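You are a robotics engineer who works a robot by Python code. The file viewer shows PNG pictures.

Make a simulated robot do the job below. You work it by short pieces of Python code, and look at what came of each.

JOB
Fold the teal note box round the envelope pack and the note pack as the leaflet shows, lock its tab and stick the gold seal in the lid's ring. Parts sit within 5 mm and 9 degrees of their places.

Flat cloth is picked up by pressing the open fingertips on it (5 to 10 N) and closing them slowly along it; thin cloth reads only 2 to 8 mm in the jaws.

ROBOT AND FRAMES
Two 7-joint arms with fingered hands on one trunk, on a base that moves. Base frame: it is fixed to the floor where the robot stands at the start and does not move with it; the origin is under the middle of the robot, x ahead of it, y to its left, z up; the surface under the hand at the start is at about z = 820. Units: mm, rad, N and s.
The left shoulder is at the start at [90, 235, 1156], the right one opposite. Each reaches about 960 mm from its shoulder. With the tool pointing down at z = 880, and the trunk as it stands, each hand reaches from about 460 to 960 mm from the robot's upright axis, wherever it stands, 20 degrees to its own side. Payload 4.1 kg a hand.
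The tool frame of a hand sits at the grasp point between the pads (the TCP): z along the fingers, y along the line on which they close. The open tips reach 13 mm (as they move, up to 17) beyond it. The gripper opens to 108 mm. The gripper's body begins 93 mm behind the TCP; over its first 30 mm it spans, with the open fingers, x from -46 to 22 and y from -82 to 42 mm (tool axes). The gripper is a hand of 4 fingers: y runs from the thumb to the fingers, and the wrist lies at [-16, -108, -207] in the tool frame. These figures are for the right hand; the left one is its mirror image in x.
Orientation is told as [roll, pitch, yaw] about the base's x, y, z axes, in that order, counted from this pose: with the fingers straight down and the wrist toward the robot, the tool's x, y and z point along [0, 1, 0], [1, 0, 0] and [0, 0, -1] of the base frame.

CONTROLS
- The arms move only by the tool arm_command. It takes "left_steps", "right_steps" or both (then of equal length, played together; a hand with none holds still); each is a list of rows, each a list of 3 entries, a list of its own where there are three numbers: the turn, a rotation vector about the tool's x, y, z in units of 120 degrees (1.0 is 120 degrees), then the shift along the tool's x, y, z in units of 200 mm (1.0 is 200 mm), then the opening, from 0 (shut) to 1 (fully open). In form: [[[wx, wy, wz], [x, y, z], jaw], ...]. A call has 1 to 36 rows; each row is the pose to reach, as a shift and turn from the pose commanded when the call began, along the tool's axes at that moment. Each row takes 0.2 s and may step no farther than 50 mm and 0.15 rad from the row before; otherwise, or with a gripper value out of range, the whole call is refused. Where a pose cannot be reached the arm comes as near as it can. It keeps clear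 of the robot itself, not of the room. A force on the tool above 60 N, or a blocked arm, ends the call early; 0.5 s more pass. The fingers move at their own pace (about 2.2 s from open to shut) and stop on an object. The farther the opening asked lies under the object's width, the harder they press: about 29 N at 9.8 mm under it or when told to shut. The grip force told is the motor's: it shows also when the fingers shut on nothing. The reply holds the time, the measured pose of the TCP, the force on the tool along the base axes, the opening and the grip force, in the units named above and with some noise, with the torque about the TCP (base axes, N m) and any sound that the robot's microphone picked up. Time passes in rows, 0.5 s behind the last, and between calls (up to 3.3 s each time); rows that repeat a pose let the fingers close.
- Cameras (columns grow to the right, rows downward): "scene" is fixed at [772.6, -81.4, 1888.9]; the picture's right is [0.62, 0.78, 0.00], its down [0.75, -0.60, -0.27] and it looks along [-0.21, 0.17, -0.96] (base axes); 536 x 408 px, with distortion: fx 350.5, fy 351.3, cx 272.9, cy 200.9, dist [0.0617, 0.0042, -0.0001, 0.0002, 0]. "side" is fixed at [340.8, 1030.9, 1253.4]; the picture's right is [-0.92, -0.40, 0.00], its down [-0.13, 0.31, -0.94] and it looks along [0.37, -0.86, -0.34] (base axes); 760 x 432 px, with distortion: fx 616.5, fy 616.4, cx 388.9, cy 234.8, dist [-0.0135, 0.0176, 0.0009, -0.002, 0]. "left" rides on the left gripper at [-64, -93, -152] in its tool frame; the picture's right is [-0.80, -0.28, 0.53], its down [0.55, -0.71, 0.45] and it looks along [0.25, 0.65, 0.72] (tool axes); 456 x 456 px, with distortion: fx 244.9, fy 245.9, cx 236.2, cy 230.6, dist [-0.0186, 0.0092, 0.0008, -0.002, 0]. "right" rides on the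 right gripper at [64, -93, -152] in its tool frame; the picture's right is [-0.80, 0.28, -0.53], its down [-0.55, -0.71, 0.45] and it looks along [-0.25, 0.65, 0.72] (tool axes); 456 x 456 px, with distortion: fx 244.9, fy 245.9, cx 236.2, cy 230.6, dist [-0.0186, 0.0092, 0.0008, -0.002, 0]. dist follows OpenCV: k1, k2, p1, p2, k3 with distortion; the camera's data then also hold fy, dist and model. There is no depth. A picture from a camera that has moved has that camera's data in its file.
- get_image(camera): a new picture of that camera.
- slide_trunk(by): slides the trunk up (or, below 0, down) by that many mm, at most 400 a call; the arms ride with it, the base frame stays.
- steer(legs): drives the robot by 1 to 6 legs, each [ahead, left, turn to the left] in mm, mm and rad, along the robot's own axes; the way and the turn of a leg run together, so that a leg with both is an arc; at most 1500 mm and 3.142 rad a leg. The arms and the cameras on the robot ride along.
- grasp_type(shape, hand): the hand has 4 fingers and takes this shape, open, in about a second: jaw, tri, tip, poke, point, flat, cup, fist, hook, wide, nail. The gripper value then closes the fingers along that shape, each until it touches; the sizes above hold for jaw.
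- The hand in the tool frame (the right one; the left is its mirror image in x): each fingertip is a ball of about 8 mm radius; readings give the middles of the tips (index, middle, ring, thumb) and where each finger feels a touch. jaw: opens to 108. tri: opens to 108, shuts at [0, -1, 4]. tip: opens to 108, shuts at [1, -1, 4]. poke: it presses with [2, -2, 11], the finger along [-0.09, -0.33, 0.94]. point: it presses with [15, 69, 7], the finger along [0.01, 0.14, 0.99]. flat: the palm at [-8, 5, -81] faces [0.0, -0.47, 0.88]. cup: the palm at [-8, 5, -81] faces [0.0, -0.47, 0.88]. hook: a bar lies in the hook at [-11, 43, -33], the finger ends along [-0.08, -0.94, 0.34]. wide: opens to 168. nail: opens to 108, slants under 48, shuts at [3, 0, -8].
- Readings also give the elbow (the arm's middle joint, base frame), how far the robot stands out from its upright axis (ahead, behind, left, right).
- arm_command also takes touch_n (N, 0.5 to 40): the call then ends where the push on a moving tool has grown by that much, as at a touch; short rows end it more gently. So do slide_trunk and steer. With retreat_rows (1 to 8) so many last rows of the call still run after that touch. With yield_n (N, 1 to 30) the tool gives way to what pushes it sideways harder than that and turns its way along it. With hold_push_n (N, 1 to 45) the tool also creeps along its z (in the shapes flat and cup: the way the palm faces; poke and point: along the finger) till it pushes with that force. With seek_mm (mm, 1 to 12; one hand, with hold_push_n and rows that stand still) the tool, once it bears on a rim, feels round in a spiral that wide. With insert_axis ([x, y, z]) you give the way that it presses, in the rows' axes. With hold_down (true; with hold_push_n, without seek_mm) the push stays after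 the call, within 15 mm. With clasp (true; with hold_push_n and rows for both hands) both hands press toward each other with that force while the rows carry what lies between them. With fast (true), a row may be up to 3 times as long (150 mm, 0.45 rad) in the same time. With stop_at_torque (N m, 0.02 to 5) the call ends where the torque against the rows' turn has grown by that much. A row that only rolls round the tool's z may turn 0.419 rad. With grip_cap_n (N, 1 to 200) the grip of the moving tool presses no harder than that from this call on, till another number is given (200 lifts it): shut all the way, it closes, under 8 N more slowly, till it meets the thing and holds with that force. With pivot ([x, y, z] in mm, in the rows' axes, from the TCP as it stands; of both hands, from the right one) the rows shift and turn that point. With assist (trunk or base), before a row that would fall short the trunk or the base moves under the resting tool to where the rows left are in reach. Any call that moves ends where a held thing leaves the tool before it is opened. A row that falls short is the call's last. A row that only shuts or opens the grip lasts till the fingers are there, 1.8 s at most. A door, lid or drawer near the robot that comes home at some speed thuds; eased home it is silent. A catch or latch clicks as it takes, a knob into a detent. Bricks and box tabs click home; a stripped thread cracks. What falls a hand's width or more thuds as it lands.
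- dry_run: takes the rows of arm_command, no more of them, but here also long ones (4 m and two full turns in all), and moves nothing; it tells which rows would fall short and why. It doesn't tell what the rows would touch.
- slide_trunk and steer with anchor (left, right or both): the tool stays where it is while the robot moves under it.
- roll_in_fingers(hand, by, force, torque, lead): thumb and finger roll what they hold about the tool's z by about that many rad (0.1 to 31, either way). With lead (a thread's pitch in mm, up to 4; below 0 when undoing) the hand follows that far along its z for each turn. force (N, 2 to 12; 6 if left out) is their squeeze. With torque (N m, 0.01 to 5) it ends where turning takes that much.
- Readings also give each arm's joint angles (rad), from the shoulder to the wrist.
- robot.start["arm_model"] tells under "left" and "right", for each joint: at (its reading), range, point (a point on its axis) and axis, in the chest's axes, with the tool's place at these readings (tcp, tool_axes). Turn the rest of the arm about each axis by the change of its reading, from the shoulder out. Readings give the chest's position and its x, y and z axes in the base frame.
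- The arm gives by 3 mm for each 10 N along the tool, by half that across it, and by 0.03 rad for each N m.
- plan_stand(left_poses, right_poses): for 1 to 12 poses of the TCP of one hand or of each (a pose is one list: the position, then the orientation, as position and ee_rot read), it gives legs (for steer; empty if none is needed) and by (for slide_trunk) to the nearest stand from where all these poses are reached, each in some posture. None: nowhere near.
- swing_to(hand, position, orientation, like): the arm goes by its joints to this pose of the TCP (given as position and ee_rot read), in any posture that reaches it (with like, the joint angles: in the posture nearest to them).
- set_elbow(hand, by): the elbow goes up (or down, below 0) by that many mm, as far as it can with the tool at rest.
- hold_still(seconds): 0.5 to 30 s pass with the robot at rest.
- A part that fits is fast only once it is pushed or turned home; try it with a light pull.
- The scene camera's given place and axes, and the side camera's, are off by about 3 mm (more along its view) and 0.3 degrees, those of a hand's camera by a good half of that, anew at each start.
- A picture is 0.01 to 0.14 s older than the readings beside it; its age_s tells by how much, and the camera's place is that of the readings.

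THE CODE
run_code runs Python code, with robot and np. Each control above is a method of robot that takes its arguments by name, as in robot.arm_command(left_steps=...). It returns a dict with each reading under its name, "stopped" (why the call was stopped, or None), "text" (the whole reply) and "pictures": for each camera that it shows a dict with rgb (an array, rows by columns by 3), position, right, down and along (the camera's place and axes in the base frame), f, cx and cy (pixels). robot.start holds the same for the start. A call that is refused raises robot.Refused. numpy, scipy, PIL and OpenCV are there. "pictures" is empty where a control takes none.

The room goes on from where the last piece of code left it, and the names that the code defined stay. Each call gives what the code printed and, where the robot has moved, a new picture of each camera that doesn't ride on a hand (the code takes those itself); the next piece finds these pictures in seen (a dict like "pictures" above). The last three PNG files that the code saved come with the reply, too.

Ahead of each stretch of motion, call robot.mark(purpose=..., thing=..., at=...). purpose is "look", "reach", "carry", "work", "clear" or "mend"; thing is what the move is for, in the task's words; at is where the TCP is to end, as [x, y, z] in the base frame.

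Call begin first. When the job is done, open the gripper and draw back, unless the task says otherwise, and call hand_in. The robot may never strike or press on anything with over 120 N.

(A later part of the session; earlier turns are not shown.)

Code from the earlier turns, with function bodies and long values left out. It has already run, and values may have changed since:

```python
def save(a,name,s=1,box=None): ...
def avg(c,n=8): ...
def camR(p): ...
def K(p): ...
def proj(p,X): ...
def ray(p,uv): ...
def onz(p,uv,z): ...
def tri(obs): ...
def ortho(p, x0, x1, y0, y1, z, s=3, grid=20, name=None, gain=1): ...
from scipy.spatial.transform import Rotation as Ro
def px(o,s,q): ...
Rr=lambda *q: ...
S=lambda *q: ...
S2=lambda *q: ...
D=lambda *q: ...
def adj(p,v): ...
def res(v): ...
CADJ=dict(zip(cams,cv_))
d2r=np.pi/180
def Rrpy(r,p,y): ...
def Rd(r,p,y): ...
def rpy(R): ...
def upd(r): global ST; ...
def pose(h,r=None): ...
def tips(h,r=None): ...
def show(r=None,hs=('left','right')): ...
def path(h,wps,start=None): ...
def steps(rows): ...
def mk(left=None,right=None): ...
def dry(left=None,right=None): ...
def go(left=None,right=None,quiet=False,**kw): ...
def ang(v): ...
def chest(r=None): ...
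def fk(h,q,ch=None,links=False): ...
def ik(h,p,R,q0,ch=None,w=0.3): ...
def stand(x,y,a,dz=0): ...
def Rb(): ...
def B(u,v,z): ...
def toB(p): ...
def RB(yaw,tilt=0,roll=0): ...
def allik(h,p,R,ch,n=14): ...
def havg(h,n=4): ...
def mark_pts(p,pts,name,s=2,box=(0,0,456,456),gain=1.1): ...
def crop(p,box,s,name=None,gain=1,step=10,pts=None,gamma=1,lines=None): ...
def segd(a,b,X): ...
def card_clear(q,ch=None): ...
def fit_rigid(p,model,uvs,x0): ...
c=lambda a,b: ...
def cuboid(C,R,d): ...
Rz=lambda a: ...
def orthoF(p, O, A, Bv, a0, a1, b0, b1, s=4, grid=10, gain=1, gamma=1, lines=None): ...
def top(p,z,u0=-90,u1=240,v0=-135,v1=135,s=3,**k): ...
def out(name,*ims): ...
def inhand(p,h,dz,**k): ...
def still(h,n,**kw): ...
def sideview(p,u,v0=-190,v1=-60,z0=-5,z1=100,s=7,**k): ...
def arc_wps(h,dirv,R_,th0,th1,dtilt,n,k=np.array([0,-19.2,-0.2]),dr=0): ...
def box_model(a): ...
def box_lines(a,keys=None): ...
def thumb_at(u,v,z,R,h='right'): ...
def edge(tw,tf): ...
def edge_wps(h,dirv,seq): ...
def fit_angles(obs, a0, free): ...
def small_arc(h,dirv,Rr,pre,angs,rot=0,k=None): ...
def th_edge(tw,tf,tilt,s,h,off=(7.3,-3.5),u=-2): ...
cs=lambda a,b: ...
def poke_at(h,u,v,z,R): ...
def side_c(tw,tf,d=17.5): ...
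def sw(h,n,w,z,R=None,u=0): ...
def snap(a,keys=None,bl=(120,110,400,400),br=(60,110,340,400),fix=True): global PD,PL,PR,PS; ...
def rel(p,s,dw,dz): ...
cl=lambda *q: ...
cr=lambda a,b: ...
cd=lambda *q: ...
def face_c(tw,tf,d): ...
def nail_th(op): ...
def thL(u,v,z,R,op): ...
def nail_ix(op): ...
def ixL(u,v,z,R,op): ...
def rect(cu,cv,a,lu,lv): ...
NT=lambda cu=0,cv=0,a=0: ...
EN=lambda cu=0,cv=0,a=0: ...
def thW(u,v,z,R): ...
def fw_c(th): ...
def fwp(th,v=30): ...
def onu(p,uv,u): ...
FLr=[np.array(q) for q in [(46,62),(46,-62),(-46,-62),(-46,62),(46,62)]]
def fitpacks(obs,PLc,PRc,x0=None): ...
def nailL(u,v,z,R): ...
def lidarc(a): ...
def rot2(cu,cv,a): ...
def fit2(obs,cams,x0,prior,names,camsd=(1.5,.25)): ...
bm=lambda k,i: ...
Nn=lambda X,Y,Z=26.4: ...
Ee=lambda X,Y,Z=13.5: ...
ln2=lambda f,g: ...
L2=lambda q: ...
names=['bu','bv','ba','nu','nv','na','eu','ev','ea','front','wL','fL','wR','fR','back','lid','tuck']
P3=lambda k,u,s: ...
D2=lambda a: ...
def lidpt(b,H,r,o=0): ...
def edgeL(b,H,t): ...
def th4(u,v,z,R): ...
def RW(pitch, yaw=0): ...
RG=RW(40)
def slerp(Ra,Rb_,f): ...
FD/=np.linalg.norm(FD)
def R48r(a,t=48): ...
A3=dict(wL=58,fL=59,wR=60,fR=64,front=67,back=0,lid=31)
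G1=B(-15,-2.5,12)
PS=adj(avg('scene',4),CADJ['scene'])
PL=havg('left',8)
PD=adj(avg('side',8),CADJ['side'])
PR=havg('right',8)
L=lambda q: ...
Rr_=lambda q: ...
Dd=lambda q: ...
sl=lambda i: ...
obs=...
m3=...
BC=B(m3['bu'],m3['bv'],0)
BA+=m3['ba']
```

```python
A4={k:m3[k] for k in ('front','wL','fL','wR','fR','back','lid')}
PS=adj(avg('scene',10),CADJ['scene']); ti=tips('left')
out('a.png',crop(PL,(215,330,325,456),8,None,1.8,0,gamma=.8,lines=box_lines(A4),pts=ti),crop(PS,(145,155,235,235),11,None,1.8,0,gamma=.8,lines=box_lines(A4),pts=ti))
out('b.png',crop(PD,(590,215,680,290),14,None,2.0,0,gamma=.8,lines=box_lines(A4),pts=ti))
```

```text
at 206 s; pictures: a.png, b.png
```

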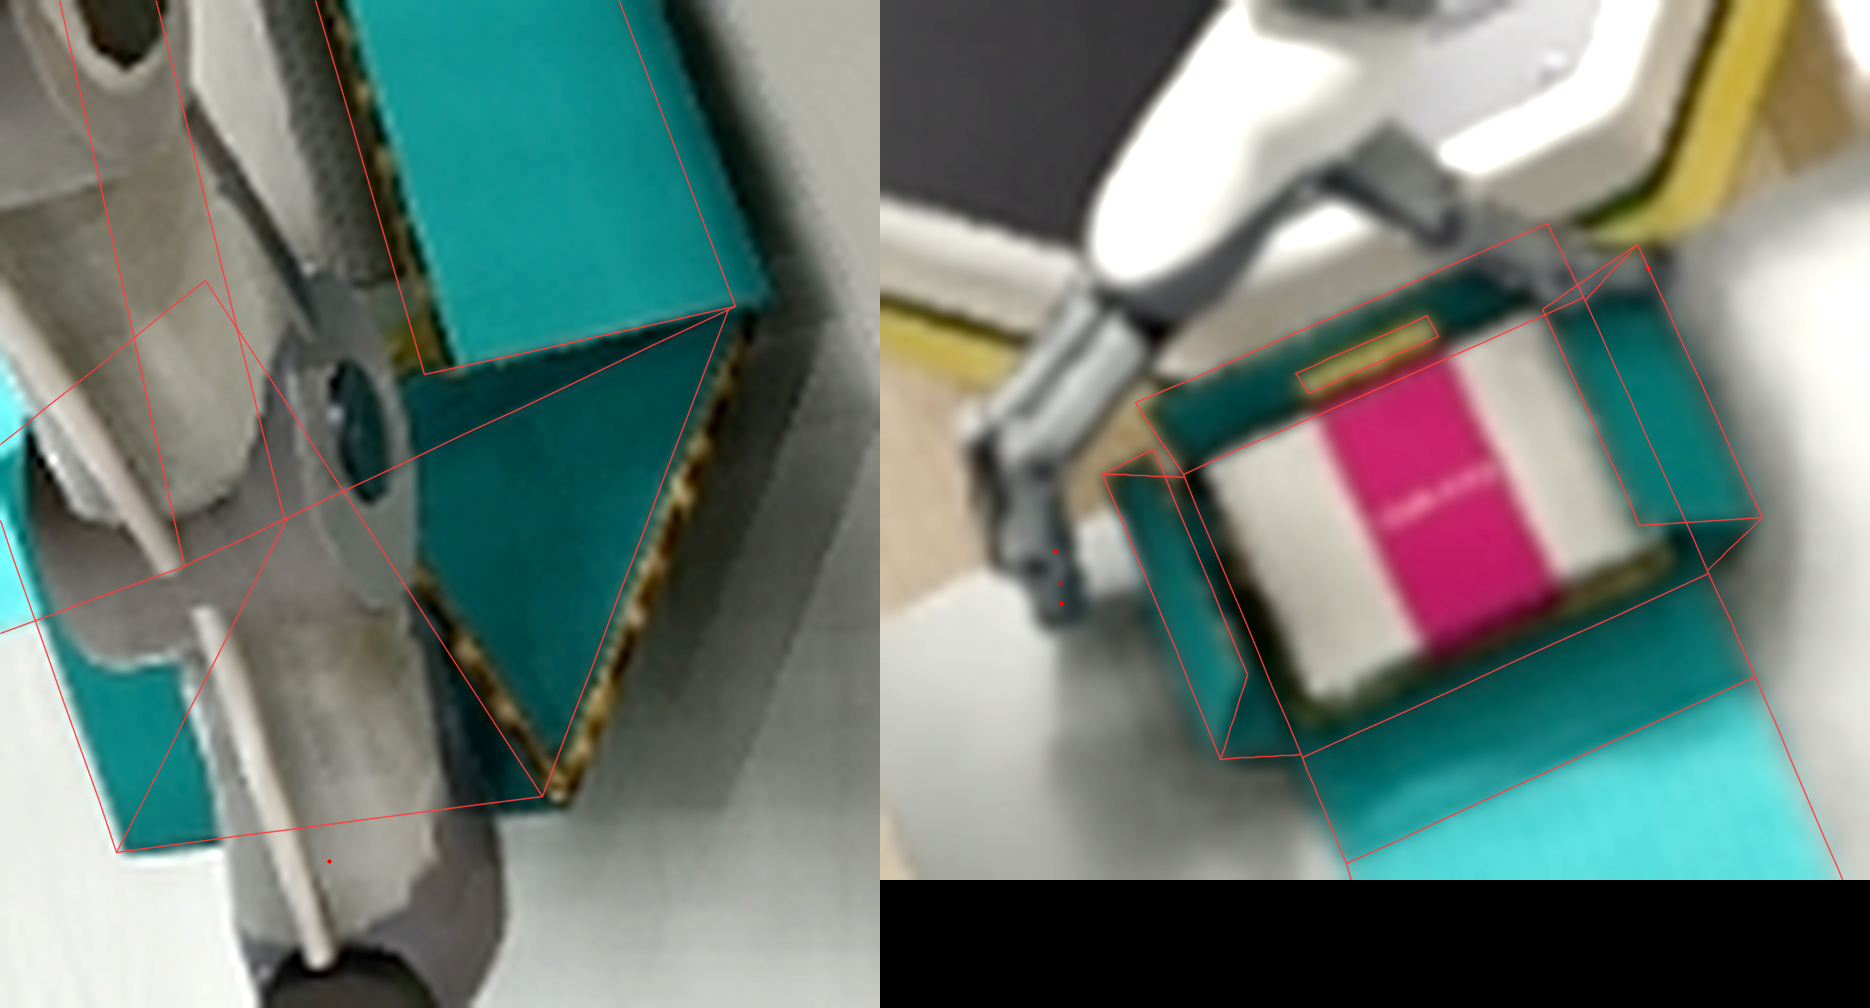

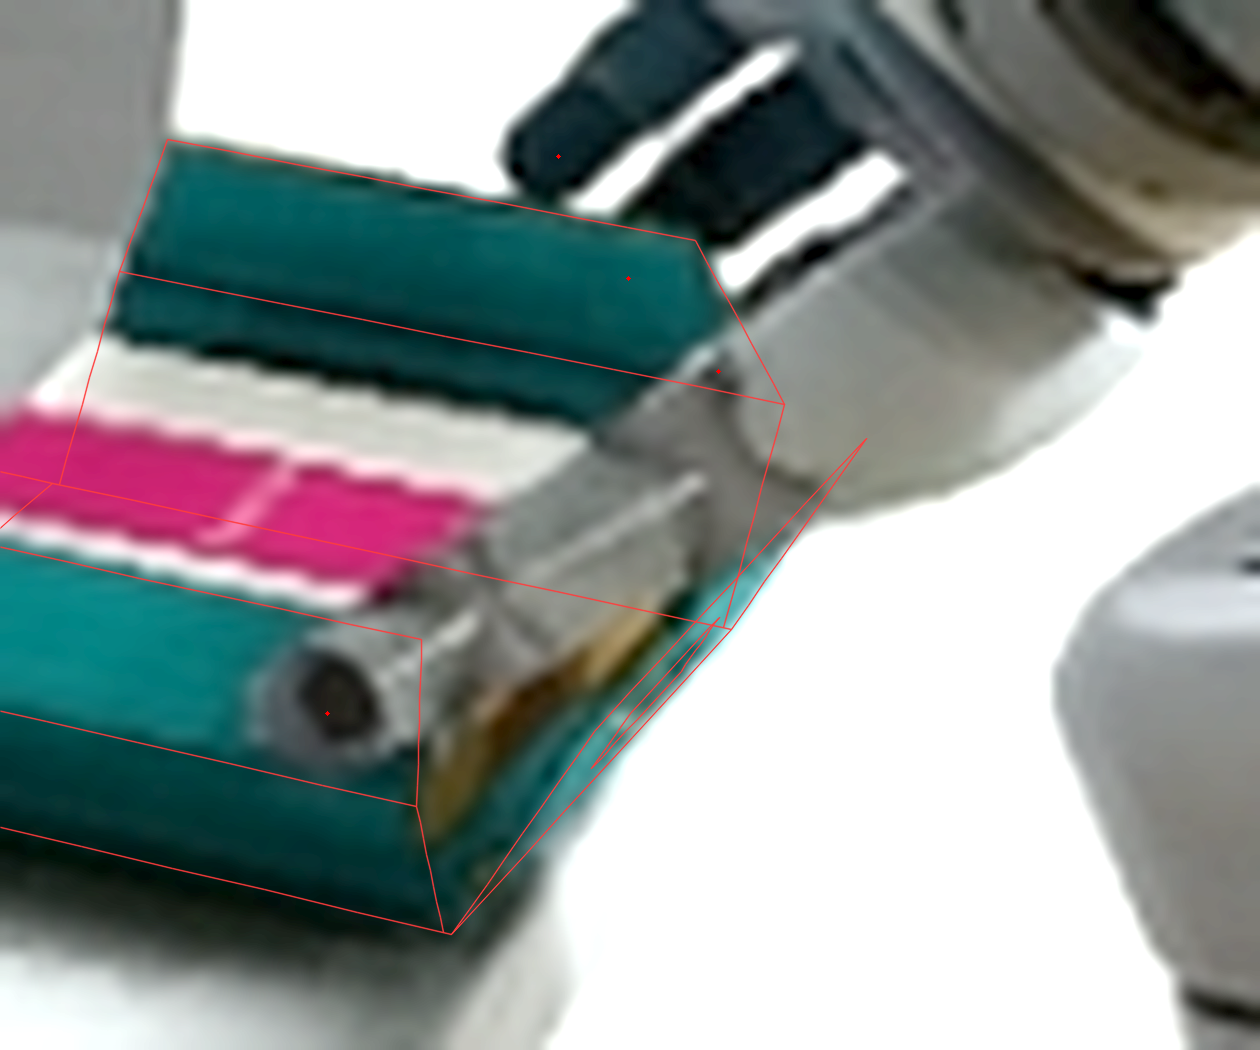

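```python
def R48r(a,t=48): 
    R_=RB(90,t); return Ro.from_rotvec((R_@FD)*a*d2r).as_matrix()@R_
Ra=R48r(15)
p,R=pose('left'); RG1=Ro.from_rotvec(Rb()[:,0]*1.2*d2r).as_matrix()@RG
wl=[(6,B(-32,77.4,36.6)-RG1@[9.5,-78.5,-8.5],RG1,144/168)]
wr=[(2,pose('right')[0]+Rb()@[4,-3,0],None,None),(4,poke_at('right',187,-38,33,Ra),Ra,None)]
dry(wl,wr)
robot.mark(purpose='work',thing='squeeze the side walls of the note box upright',at=wl[-1][1].tolist())
go(left=wl,right=wr,grip_cap_n=6)
print([np.round(toB(t),1) for t in tips('left')]);print([np.round(toB(t),1) for t in tips('right')])
A4=dict(front=67,wL=62,fL=100,wR=68,fR=65,back=0,lid=31)
def look(A,bl=(160,160,340,456),br=(0,120,280,340),bd=(500,190,690,300),bs=(140,150,250,270)):
    global PL,PR,PD,PS
    PL=havg('left',4);PD=adj(avg('side',4),CADJ['side']);PS=adj(avg('scene',4),CADJ['scene']);PR=havg('right',4); ln=box_lines(A)
    out('a.png',crop(PL,bl,3,None,1.6,0,gamma=.85,lines=ln),crop(PR,br,4,None,1.7,0,gamma=.85,lines=ln))
    out('b.png',crop(PD,bd,6,None,1.7,0,lines=ln),crop(PS,bs,6,None,1.4,0,lines=ln))
look(A4)
```

```text
{'left_steps': (6, array([2.79, 0.01])), 'right_steps': (6, array([5.03, 0.01]))}
every row is in reach
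left fingertips at the last pose, as now bent (base frame): [[335.0, -168.0, 850.0], [348.0, -171.0, 862.0], [359.0, -173.0, 877.0], [374.0, 10.0, 865.0]]
right fingertips at the last pose, as now bent (base frame): [[566.0, -164.0, 854.0], [560.0, -211.0, 885.0], [573.0, -226.0, 886.0], [549.0, -199.0, 883.0]]
t 208.0 stopped: None
left [364.8 -79.  842.2] [ 40.39   1.09 -97.23] F [-0.2, -0.1, 1.4] T [0.04, -0.01, -0.01] open 150.3 grip 5.9 wide
   tips [[-7.5, 80.9, -9.6], [10.1, 82.4, -11.3], [27.2, 80.7, -11.8], [8.6, -79.1, -8.8]] q [0.963, 0.756, -1.353, 2.183, 0.298, -0.948, 0.103] elb [242.6, 380.5, 1003.5]
right [ 567.5 -168.6  855.1] [ 10.94 -47.96  55.92] F [-0.4, -0.5, 1.2] T [0.01, 0.02, -0.01] open 0.1 grip 0.1 poke
   tips [[1.7, 1.3, 4.4], [-9.8, -3.7, -50.8], [-27.3, -6.7, -58.7], [6.1, -4.0, -43.7]] q [0.92, 0.384, -0.265, 0.862, 1.986, -1.122, -1.265] elb [144.9, -364.2, 958.9]
  > left_touch: [-, -, -, [2.1, -68.9, -8.9]]
  > left joints allow a turn about the tool's z of: [4.014, -2.094]
  > right joints allow a turn about the tool's z of: [0.524, -0.175]
[array([-30.2, -79.6,  21.8]), array([-17.8, -80.2,  34.5]), array([ -5.3, -77.4,  46. ]), array([-33. ,  80.6,  34.7])]
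[array([190.4, -35.8,  32.1]), array([195.5, -82.8,  63.2]), array([211. , -94.5,  63.9]), array([180.7, -74.1,  60.3])]
at 208 s; pictures: scene, side, a.png, b.png
```

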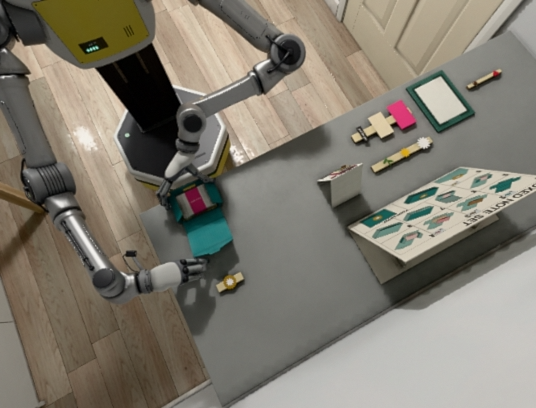

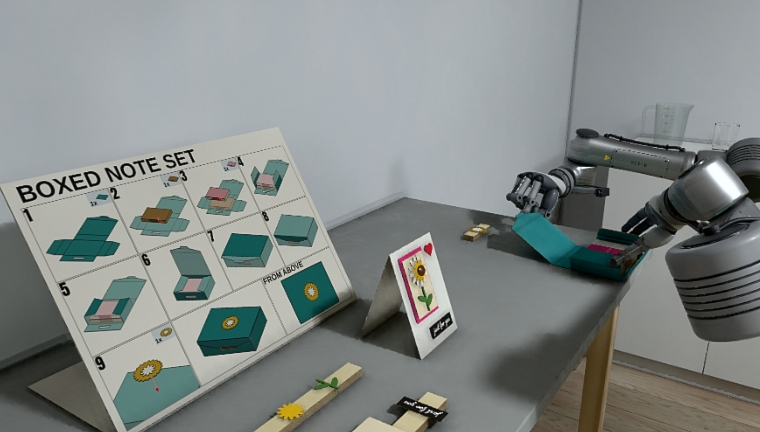

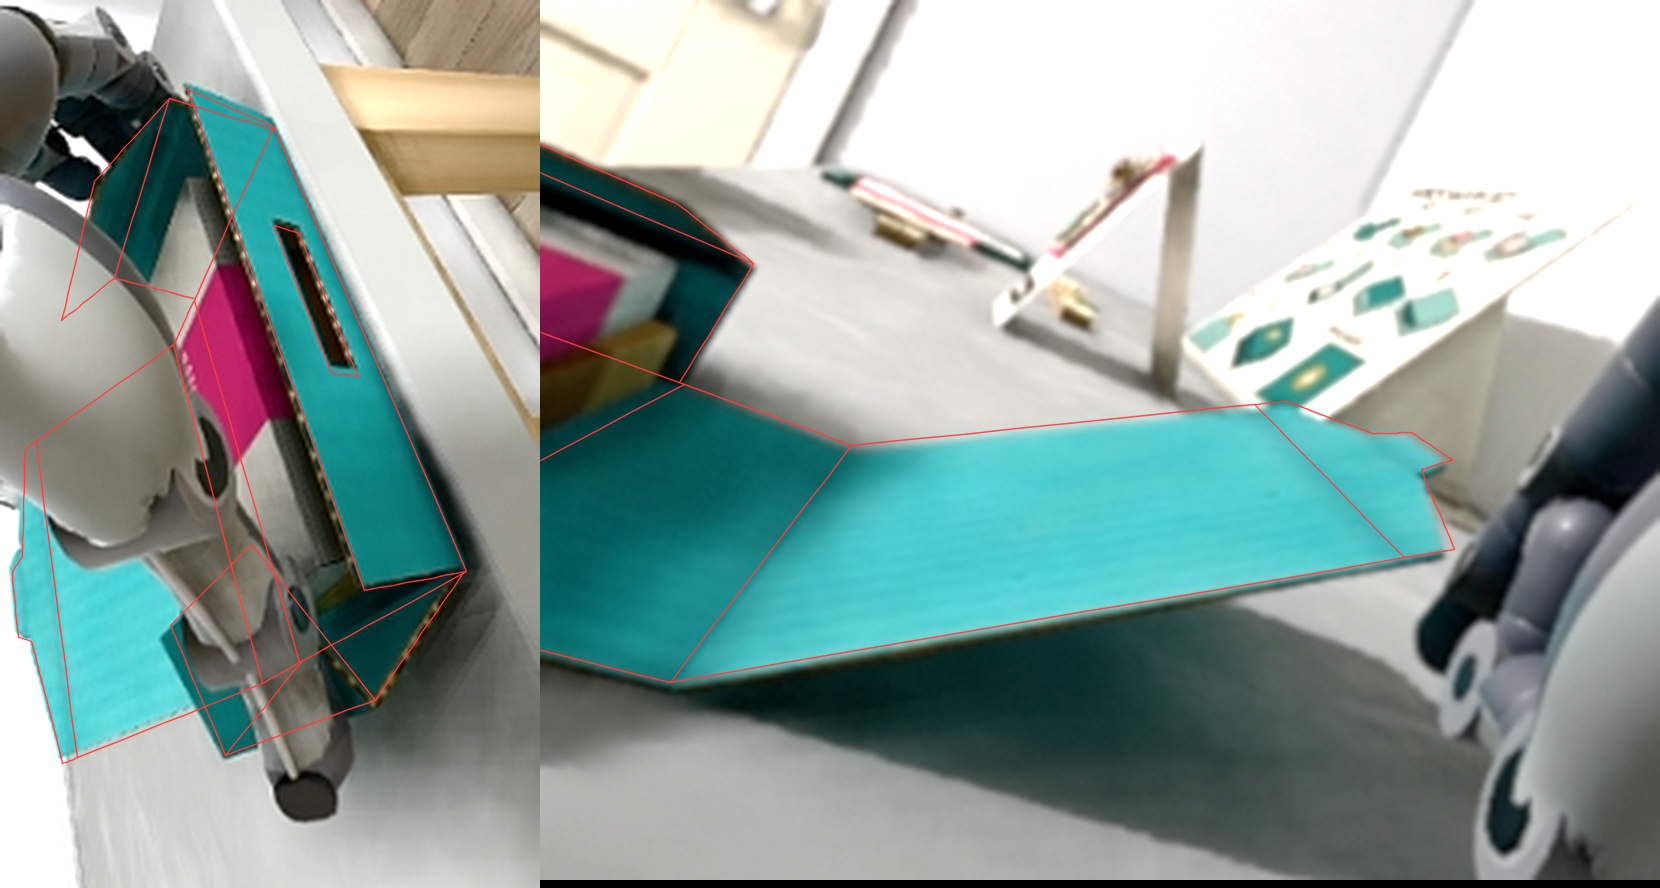

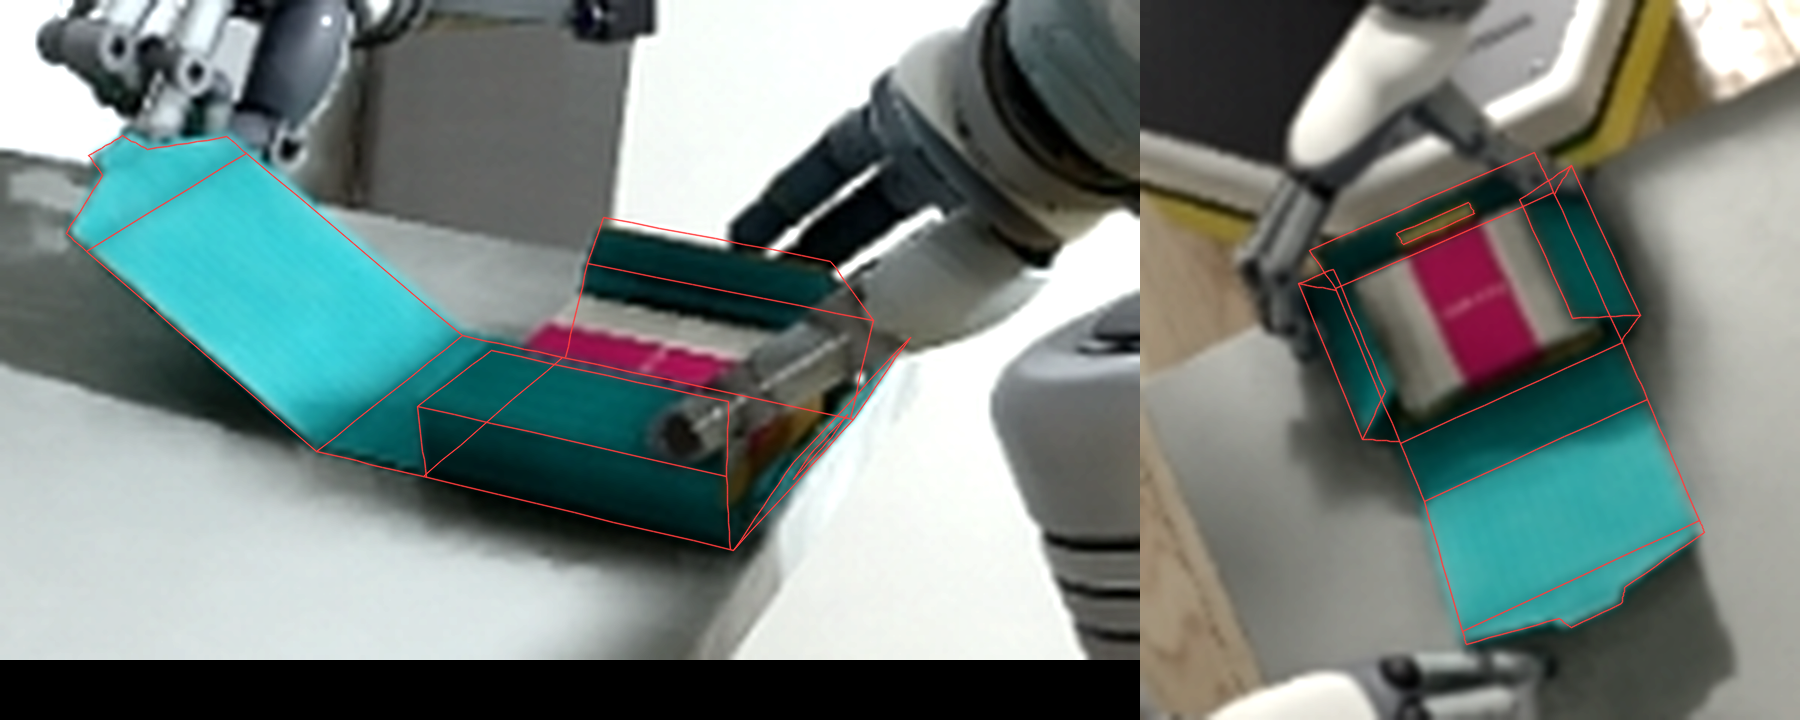

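```python
wl=[(6,B(-31.5,69.5,35.8)-RG1@[8,-69.5,-3.3],RG1,126/168),(1,None,None,None)]
go(left=wl,grip_cap_n=12)
print([np.round(toB(t),1) for t in tips('left')])
A4=dict(front=67,wL=88,fL=72,wR=90,fR=65,back=0,lid=31)
look(A4,br=(0,60,280,340))
```

```text
t 210.3 stopped: None
left [361.6 -79.8 849.4] [ 40.11   1.55 -97.17] F [-0.2, 0.3, 0.4] T [0.01, 0.01, -0.01] open 122.2 grip 2.5 wide
   tips [[-8.3, 66.6, 0.1], [10.5, 67.5, -0.3], [26.9, 63.9, -2.1], [7.4, -61.5, 0.0]] q [0.979, 0.756, -1.353, 2.199, 0.319, -0.97, 0.108] elb [249.9, 377.7, 1013.4]
  > left_touch: [[-9.6, 60.1, 1.8], -, -, [4.8, -54.5, 2.0]]
  > left joints allow a turn about the tool's z of: [4.014, -2.094]
[array([-28.8, -66.1,  20.9]), array([-14.7, -66. ,  33.3]), array([ -3.7, -61.6,  45.3]), array([-29.5,  62.2,  34.5])]
at 211 s; pictures: scene, side, a.png, b.png
```

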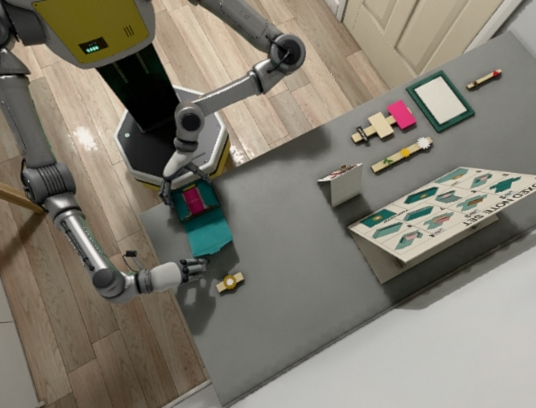

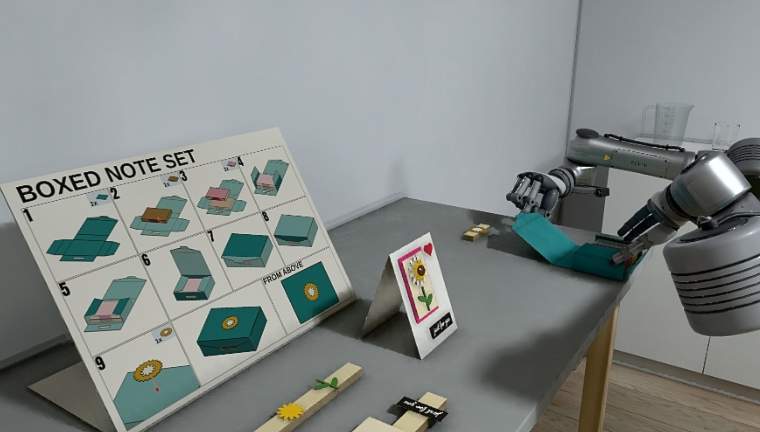

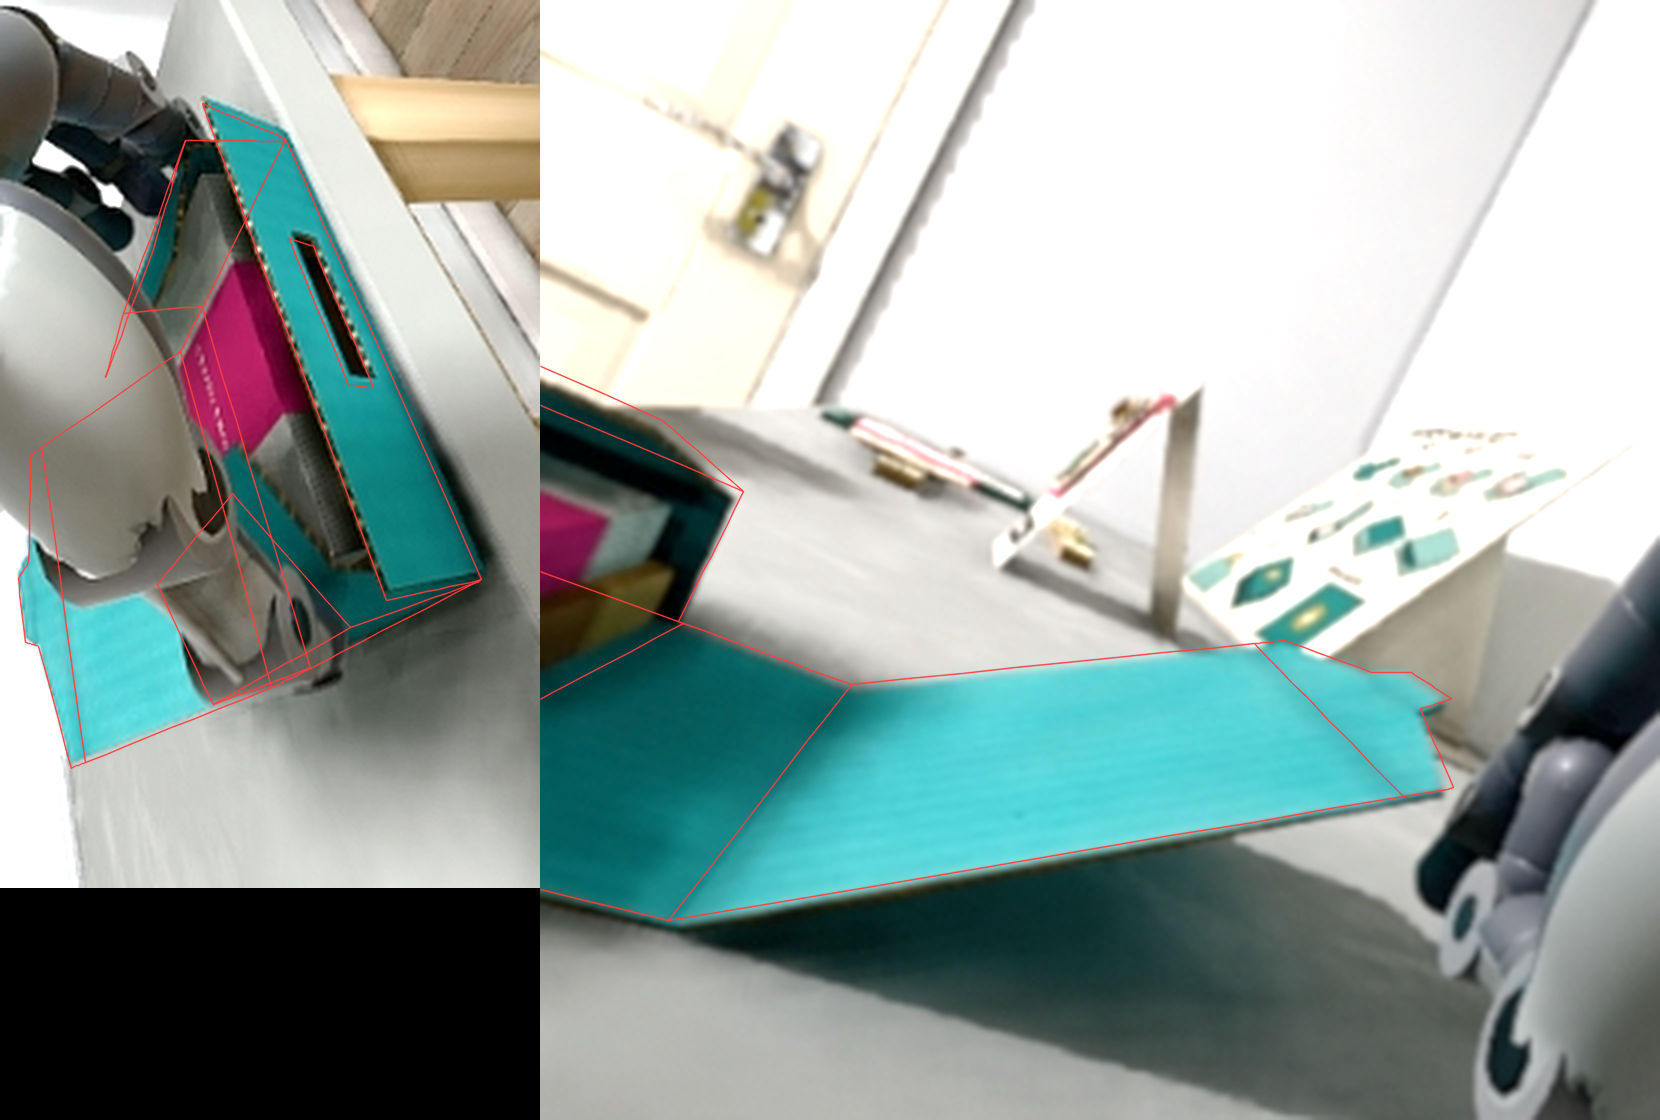

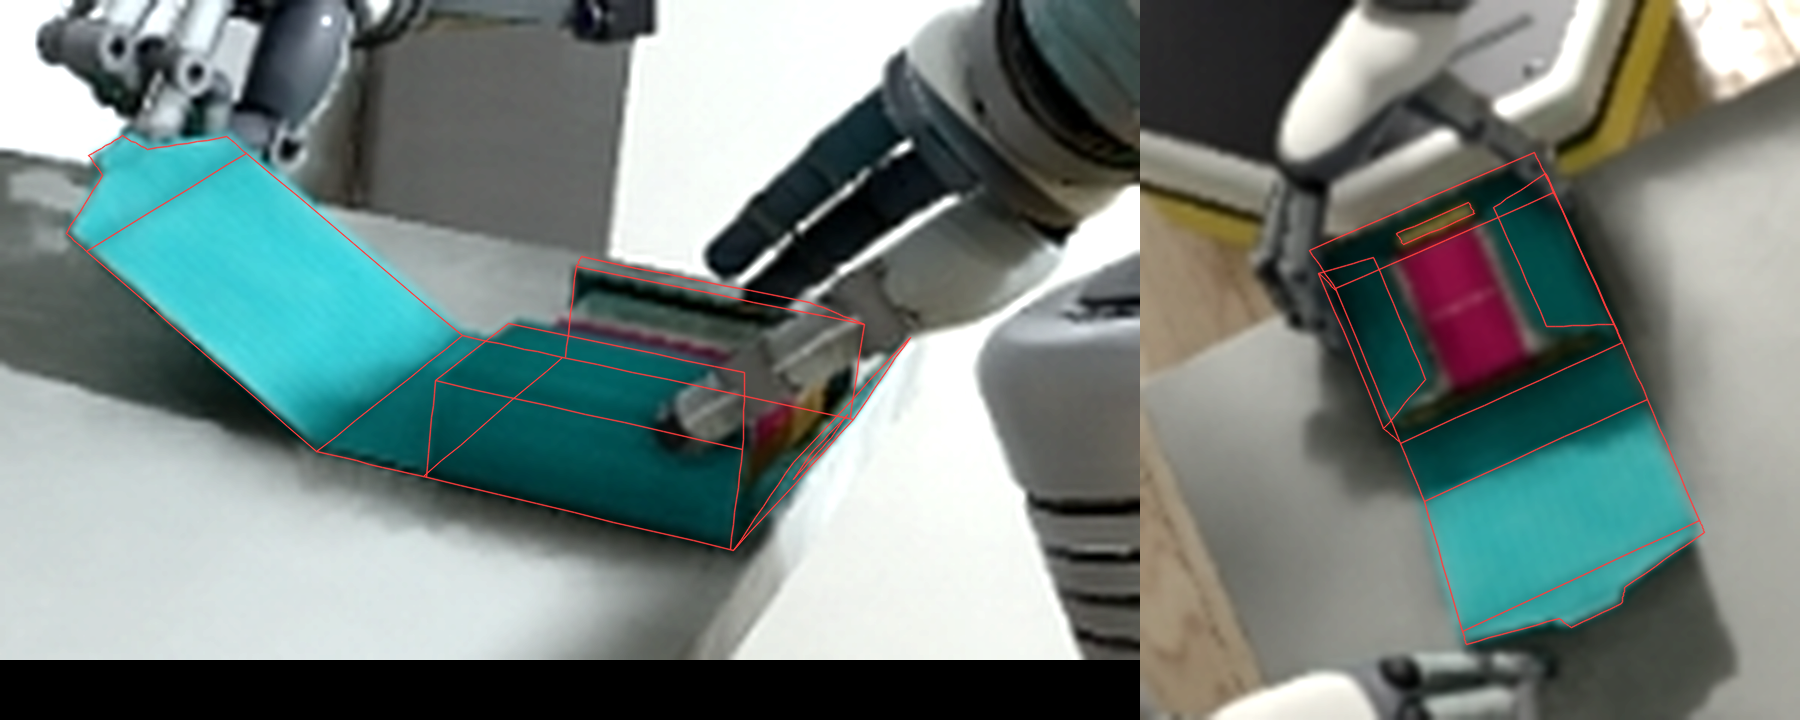

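```python
PL=havg('left',8);PR=havg('right',8);PS=adj(avg('scene',10),CADJ['scene'])
A4=dict(front=67,wL=100,fL=68,wR=97,fR=65,back=0,lid=30)
ln=box_lines(A4)+[[B(q[0],q[1],26.4) for q in NT(0.5,2.8,1)]]
out('a.png',crop(PR,(0,140,90,240),9,None,2.6,0,gamma=.7),crop(PR,(0,140,90,240),9,None,2.6,0,gamma=.7,lines=ln))
out('b.png',crop(PL,(195,185,330,395),5,None,2.2,0,gamma=.7,lines=ln),top(PS,26.4,-70,70,-80,80,6,gain=2,lines=[NT(),FLr]))
```

```text
at 211 s; pictures: a.png, b.png
```

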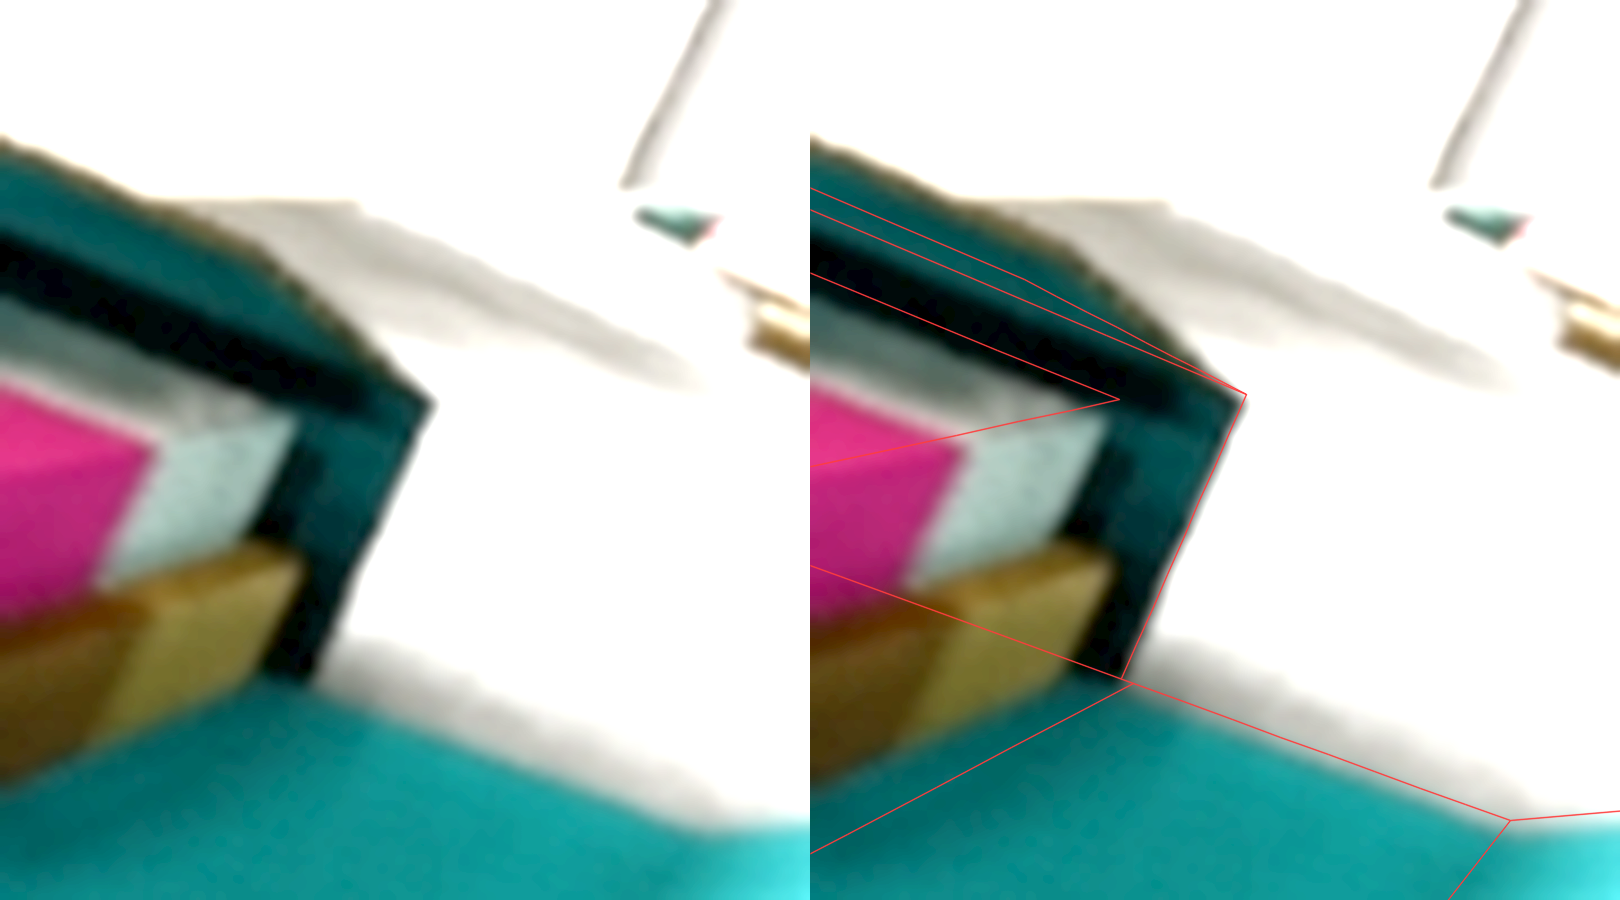

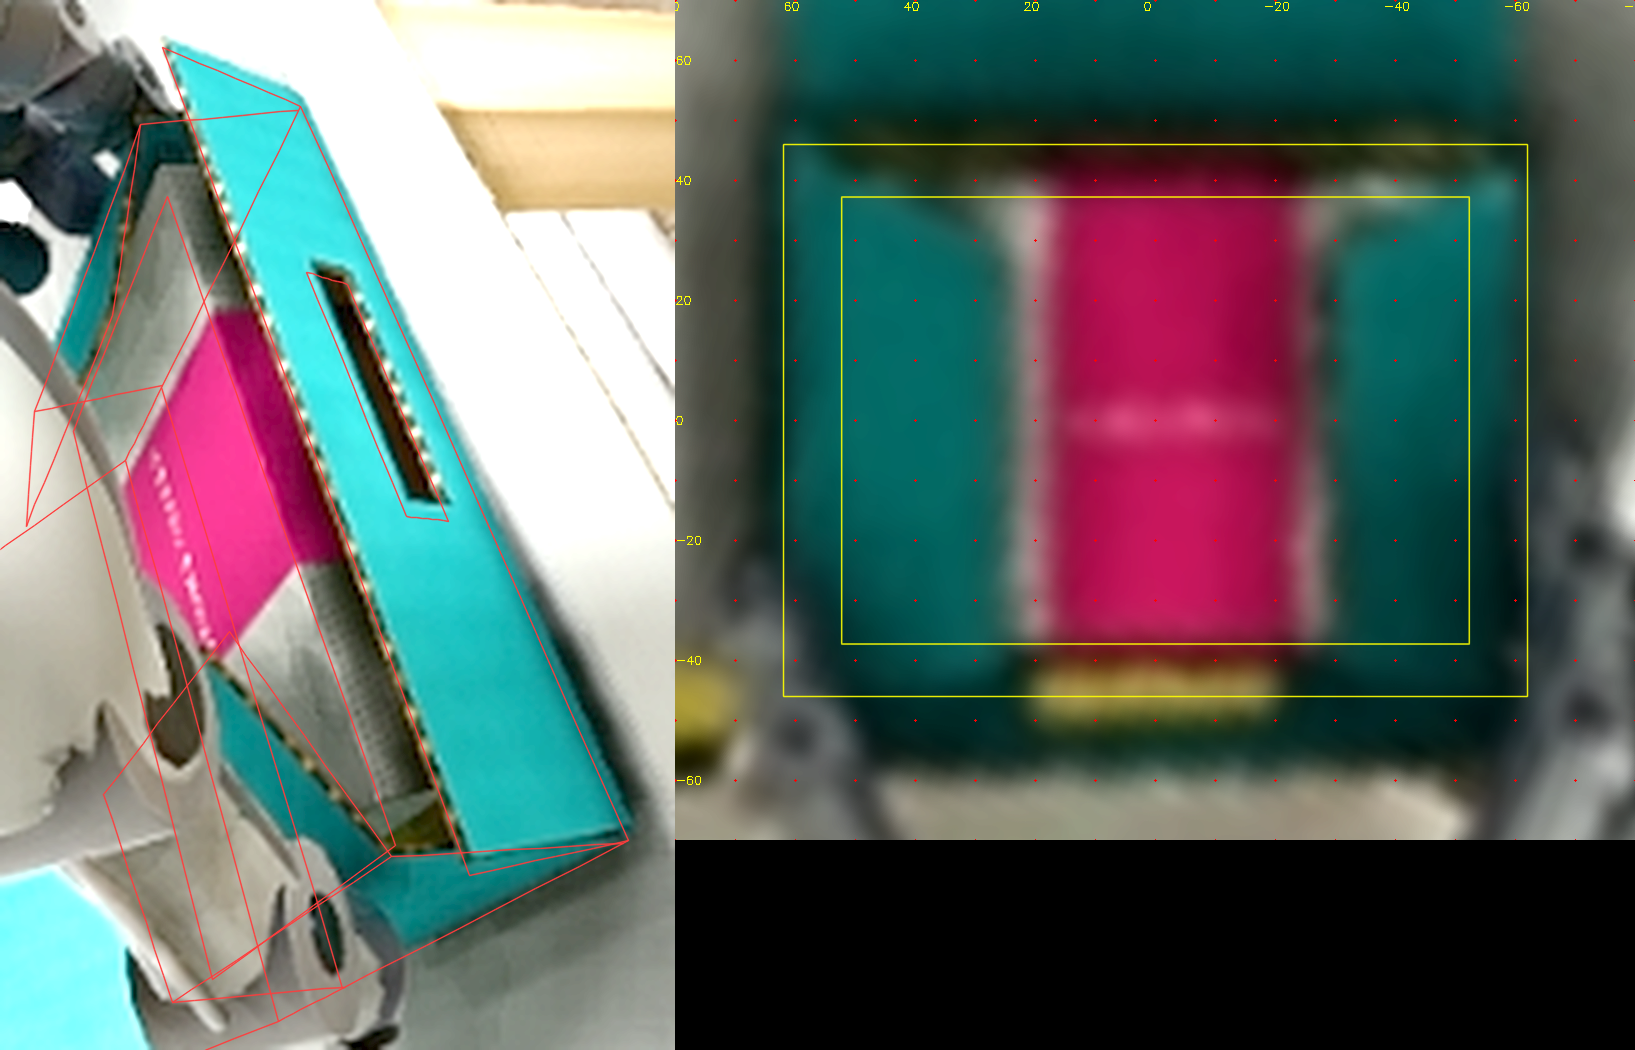

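```python
L=lambda q:px((195,185),5,q); Rr_=lambda q:px((0,140),9,q)
obs=[('L',L((168,40)),bm('front',2)),('L',L((468,858)),bm('front',1)),('L',L((632,828)),bm('front',0)),('L',L((298,90)),bm('front',3)),('L',L((313,258)),sl(2)),('L',L((410,497)),sl(1)),('L',L((450,503)),sl(0)),('L',L((347,265)),sl(3)),
('L',L((163,165)),Nn(-37.25,-52.3)),('L',L((213,312)),Nn(-37.25,-20.9)),('L',L((297,567)),Nn(-37.25,20.9)),('L',L((375,803)),Nn(-37.25,52.3)),('L',L((432,790)),Nn(-37.25,52.3,13.5)),('L',L((225,655)),ln2(Nn(-37.25,20.9),Nn(37.25,20.9))),('L',L((127,485)),ln2(Nn(-37.25,-20.9),Nn(37.25,-20.9))),('L',L((388,850)),bm('wL',2)),('L',L((140,122)),bm('wR',2)),('L',L((215,660)),ln2(bm('fL',2),bm('fL',3))),('L',L((110,320)),bm('fR',2)),
('R',Rr_((438,403)),bm('wL',1)),('R',Rr_((310,688)),bm('wL',0)),('R',Rr_((262,245)),bm('fL',1)),('R',Rr_((300,412)),Nn(37.25,52.3)),('R',Rr_((160,443)),Nn(37.25,20.9)),('R',Rr_((92,585)),Nn(37.25,20.9,13.5)),('R',Rr_((307,555)),Ee(38.5,55.5)),('R',Rr_((148,605)),Ee(38.5,22.2)),('R',Rr_((700,832)),bm('back',1))]
m3=fit2(obs,{'L':PL,'R':PR},np.array([0,0,0,0.8,-2,0,1.2,0,0,68,100,62,97,62,0,30,0.]),np.array([2,2,1,4,4,4,3,3,3,3,15,19,9,9,1,2,1.]),names)
```

```text
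cams [ 1.   0.4 -1.  -0.1 -0.   0.1 -0.7 -0.2  0.4  0.1 -0.1  0. ]
{'bu': (-0.2, 1.2), 'bv': (-0.4, 1.2), 'ba': (0.2, 0.4), 'nu': (0.0, 0.4), 'nv': (-1.6, 0.5), 'na': (-0.5, 0.5), 'eu': (1.3, 0.8), 'ev': (0.5, 1.6), 'ea': (-1.8, 1.0), 'front': (65.8, 0.9), 'wL': (98.5, 0.7), 'fL': (61.4, 1.2), 'wR': (101.0, 1.6), 'fR': (59.9, 2.3), 'back': (-0.3, 0.8), 'lid': (30.0, 2.0), 'tuck': (0.0, 1.0)}
[[-1.2, -1.4], [0.3, -0.1], [-1.3, 0.0], [0.1, 1.2], [-0.9, -0.4], [-0.4, 0.4], [-0.1, 0.5], [0.2, 0.9], [-0.2, -0.2], [0.0, 0.6], [0.1, -0.3], [0.6, 0.4], [6.6, -1.5], [0.0, 0.0], [-0.3, 0.0], [-0.0, 0.1], [0.6, 0.3], [0.1, 0.0], [0.1, -1.0], [0.3, -0.2], [0.2, -0.1], [-1.1, -0.7], [0.3, 0.6], [0.3, -0.1], [-0.3, 0.7], [-0.2, 0.3], [0.1, -0.1], [-0.1, -0.3]]
at 211 s; pictures: none, as the robot has not moved
```

```python
BCa,BAa=BC.copy(),BA; BCb,BAb=B(46,4,0),-10.3
pL,RLa=pose('left'); pLb=toB(pL); RLb=Rb().T@RLa
def setf(f):
    global BC,BA
    BC=BCa+(BCb-BCa)*f; BA=BAa+(BAb-BAa)*f
def rtip(H,b,a,v=-37):
    R_=R48r(a)
    if H<=85:
        E=lidpt(b,H,105); h=np.interp(H,[30,90],[21,26]); c=E+[8.2+0.11*h,0,-h]
    else: c=lidpt(b,H,79-7.5*(H-90)*d2r,8.15+max(0,(100-H)*.15))
    return poke_at('right',c[0],v,c[2],R_),R_
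wl=[];wr=[]
for n,f,H,b,a in [(3,.2,30,0,15),(4,.55,45,7,13),(4,.88,60,15,10),(3,1,75,24,6),(3,1,90,36,2),(3,1,100,44,0)]:
    setf(f); wl.append((n,B(*pLb),Rb()@RLb,None)); wr.append((n,*rtip(H,b,a),None)); print(np.round(wr[-1][1]))
dry(wl,wr)
robot.mark(purpose='work',thing='slide the note box back and raise its back wall and lid',at=wr[-1][1].tolist())
go(left=wl,right=wr)
print([np.round(toB(t),1) for t in tips('left')]);print([np.round(toB(t),1) for t in tips('right')])
A4=dict(front=67,wL=98,fL=61,wR=100,fR=61,back=44,lid=56)
look(A4,bl=(60,160,340,456),br=(40,150,280,440),bd=(490,160,680,300),bs=(140,160,250,280))
```

```text
[ 570. -166.  854.]
[ 570. -162.  879.]
[ 565. -158.  899.]
[ 544. -153.  913.]
[ 513. -147.  922.]
[ 495. -144.  925.]
{'left_steps': (20, array([4.22, 0.  ])), 'right_steps': (20, array([12.14,  0.03]))}
every row is in reach
left fingertips at the last pose, as now bent (base frame): [[395.0, -155.0, 841.0], [409.0, -156.0, 854.0], [422.0, -155.0, 865.0], [418.0, -25.0, 856.0]]
right fingertips at the last pose, as now bent (base frame): [[493.0, -140.0, 923.0], [496.0, -185.0, 956.0], [512.0, -196.0, 960.0], [482.0, -177.0, 952.0]]
t 215.7 stopped: None
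left [407.4 -89.6 847.9] [ 39.88   1.49 -94.88] F [0.5, -0.2, 0.8] T [-0.02, 0.0, 0.05] open 120.0 grip 0.8 wide
   tips [[-9.0, 66.8, 1.0], [10.7, 67.7, 0.6], [26.5, 62.2, -0.1], [7.5, -65.1, -1.5]] q [1.016, 0.728, -1.332, 2.07, 0.38, -0.915, 0.084] elb [257.1, 363.7, 1019.1]
right [ 494.7 -141.7  925.3] [  0.29 -47.9   79.41] F [0.3, -0.5, 0.0] T [0.01, 0.02, -0.01] open 0.1 grip 0.0 poke
   tips [[1.7, 1.3, 4.4], [-9.8, -3.7, -50.8], [-27.3, -6.7, -58.7], [6.1, -4.0, -43.7]] q [0.871, 0.473, -0.302, 1.204, 2.039, -1.26, -1.171] elb [126.4, -394.3, 954.8]
  > left joints allow a turn about the tool's z of: [4.363, -2.094]
  > right joints allow a turn about the tool's z of: [0.873, -0.698]
[array([-28.3, -68.5,  18.3]), array([-13.4, -68.3,  31.2]), array([ -2.3, -62. ,  42. ]), array([-29.7,  63.5,  34.3])]
[array([ 65.1, -33.1, 102. ]), array([ 76.7, -77.4, 135.3]), array([ 94.2, -85.3, 138.3]), array([ 60.8, -72.3, 130.4])]
at 216 s; pictures: scene, side, a.png, b.png
```

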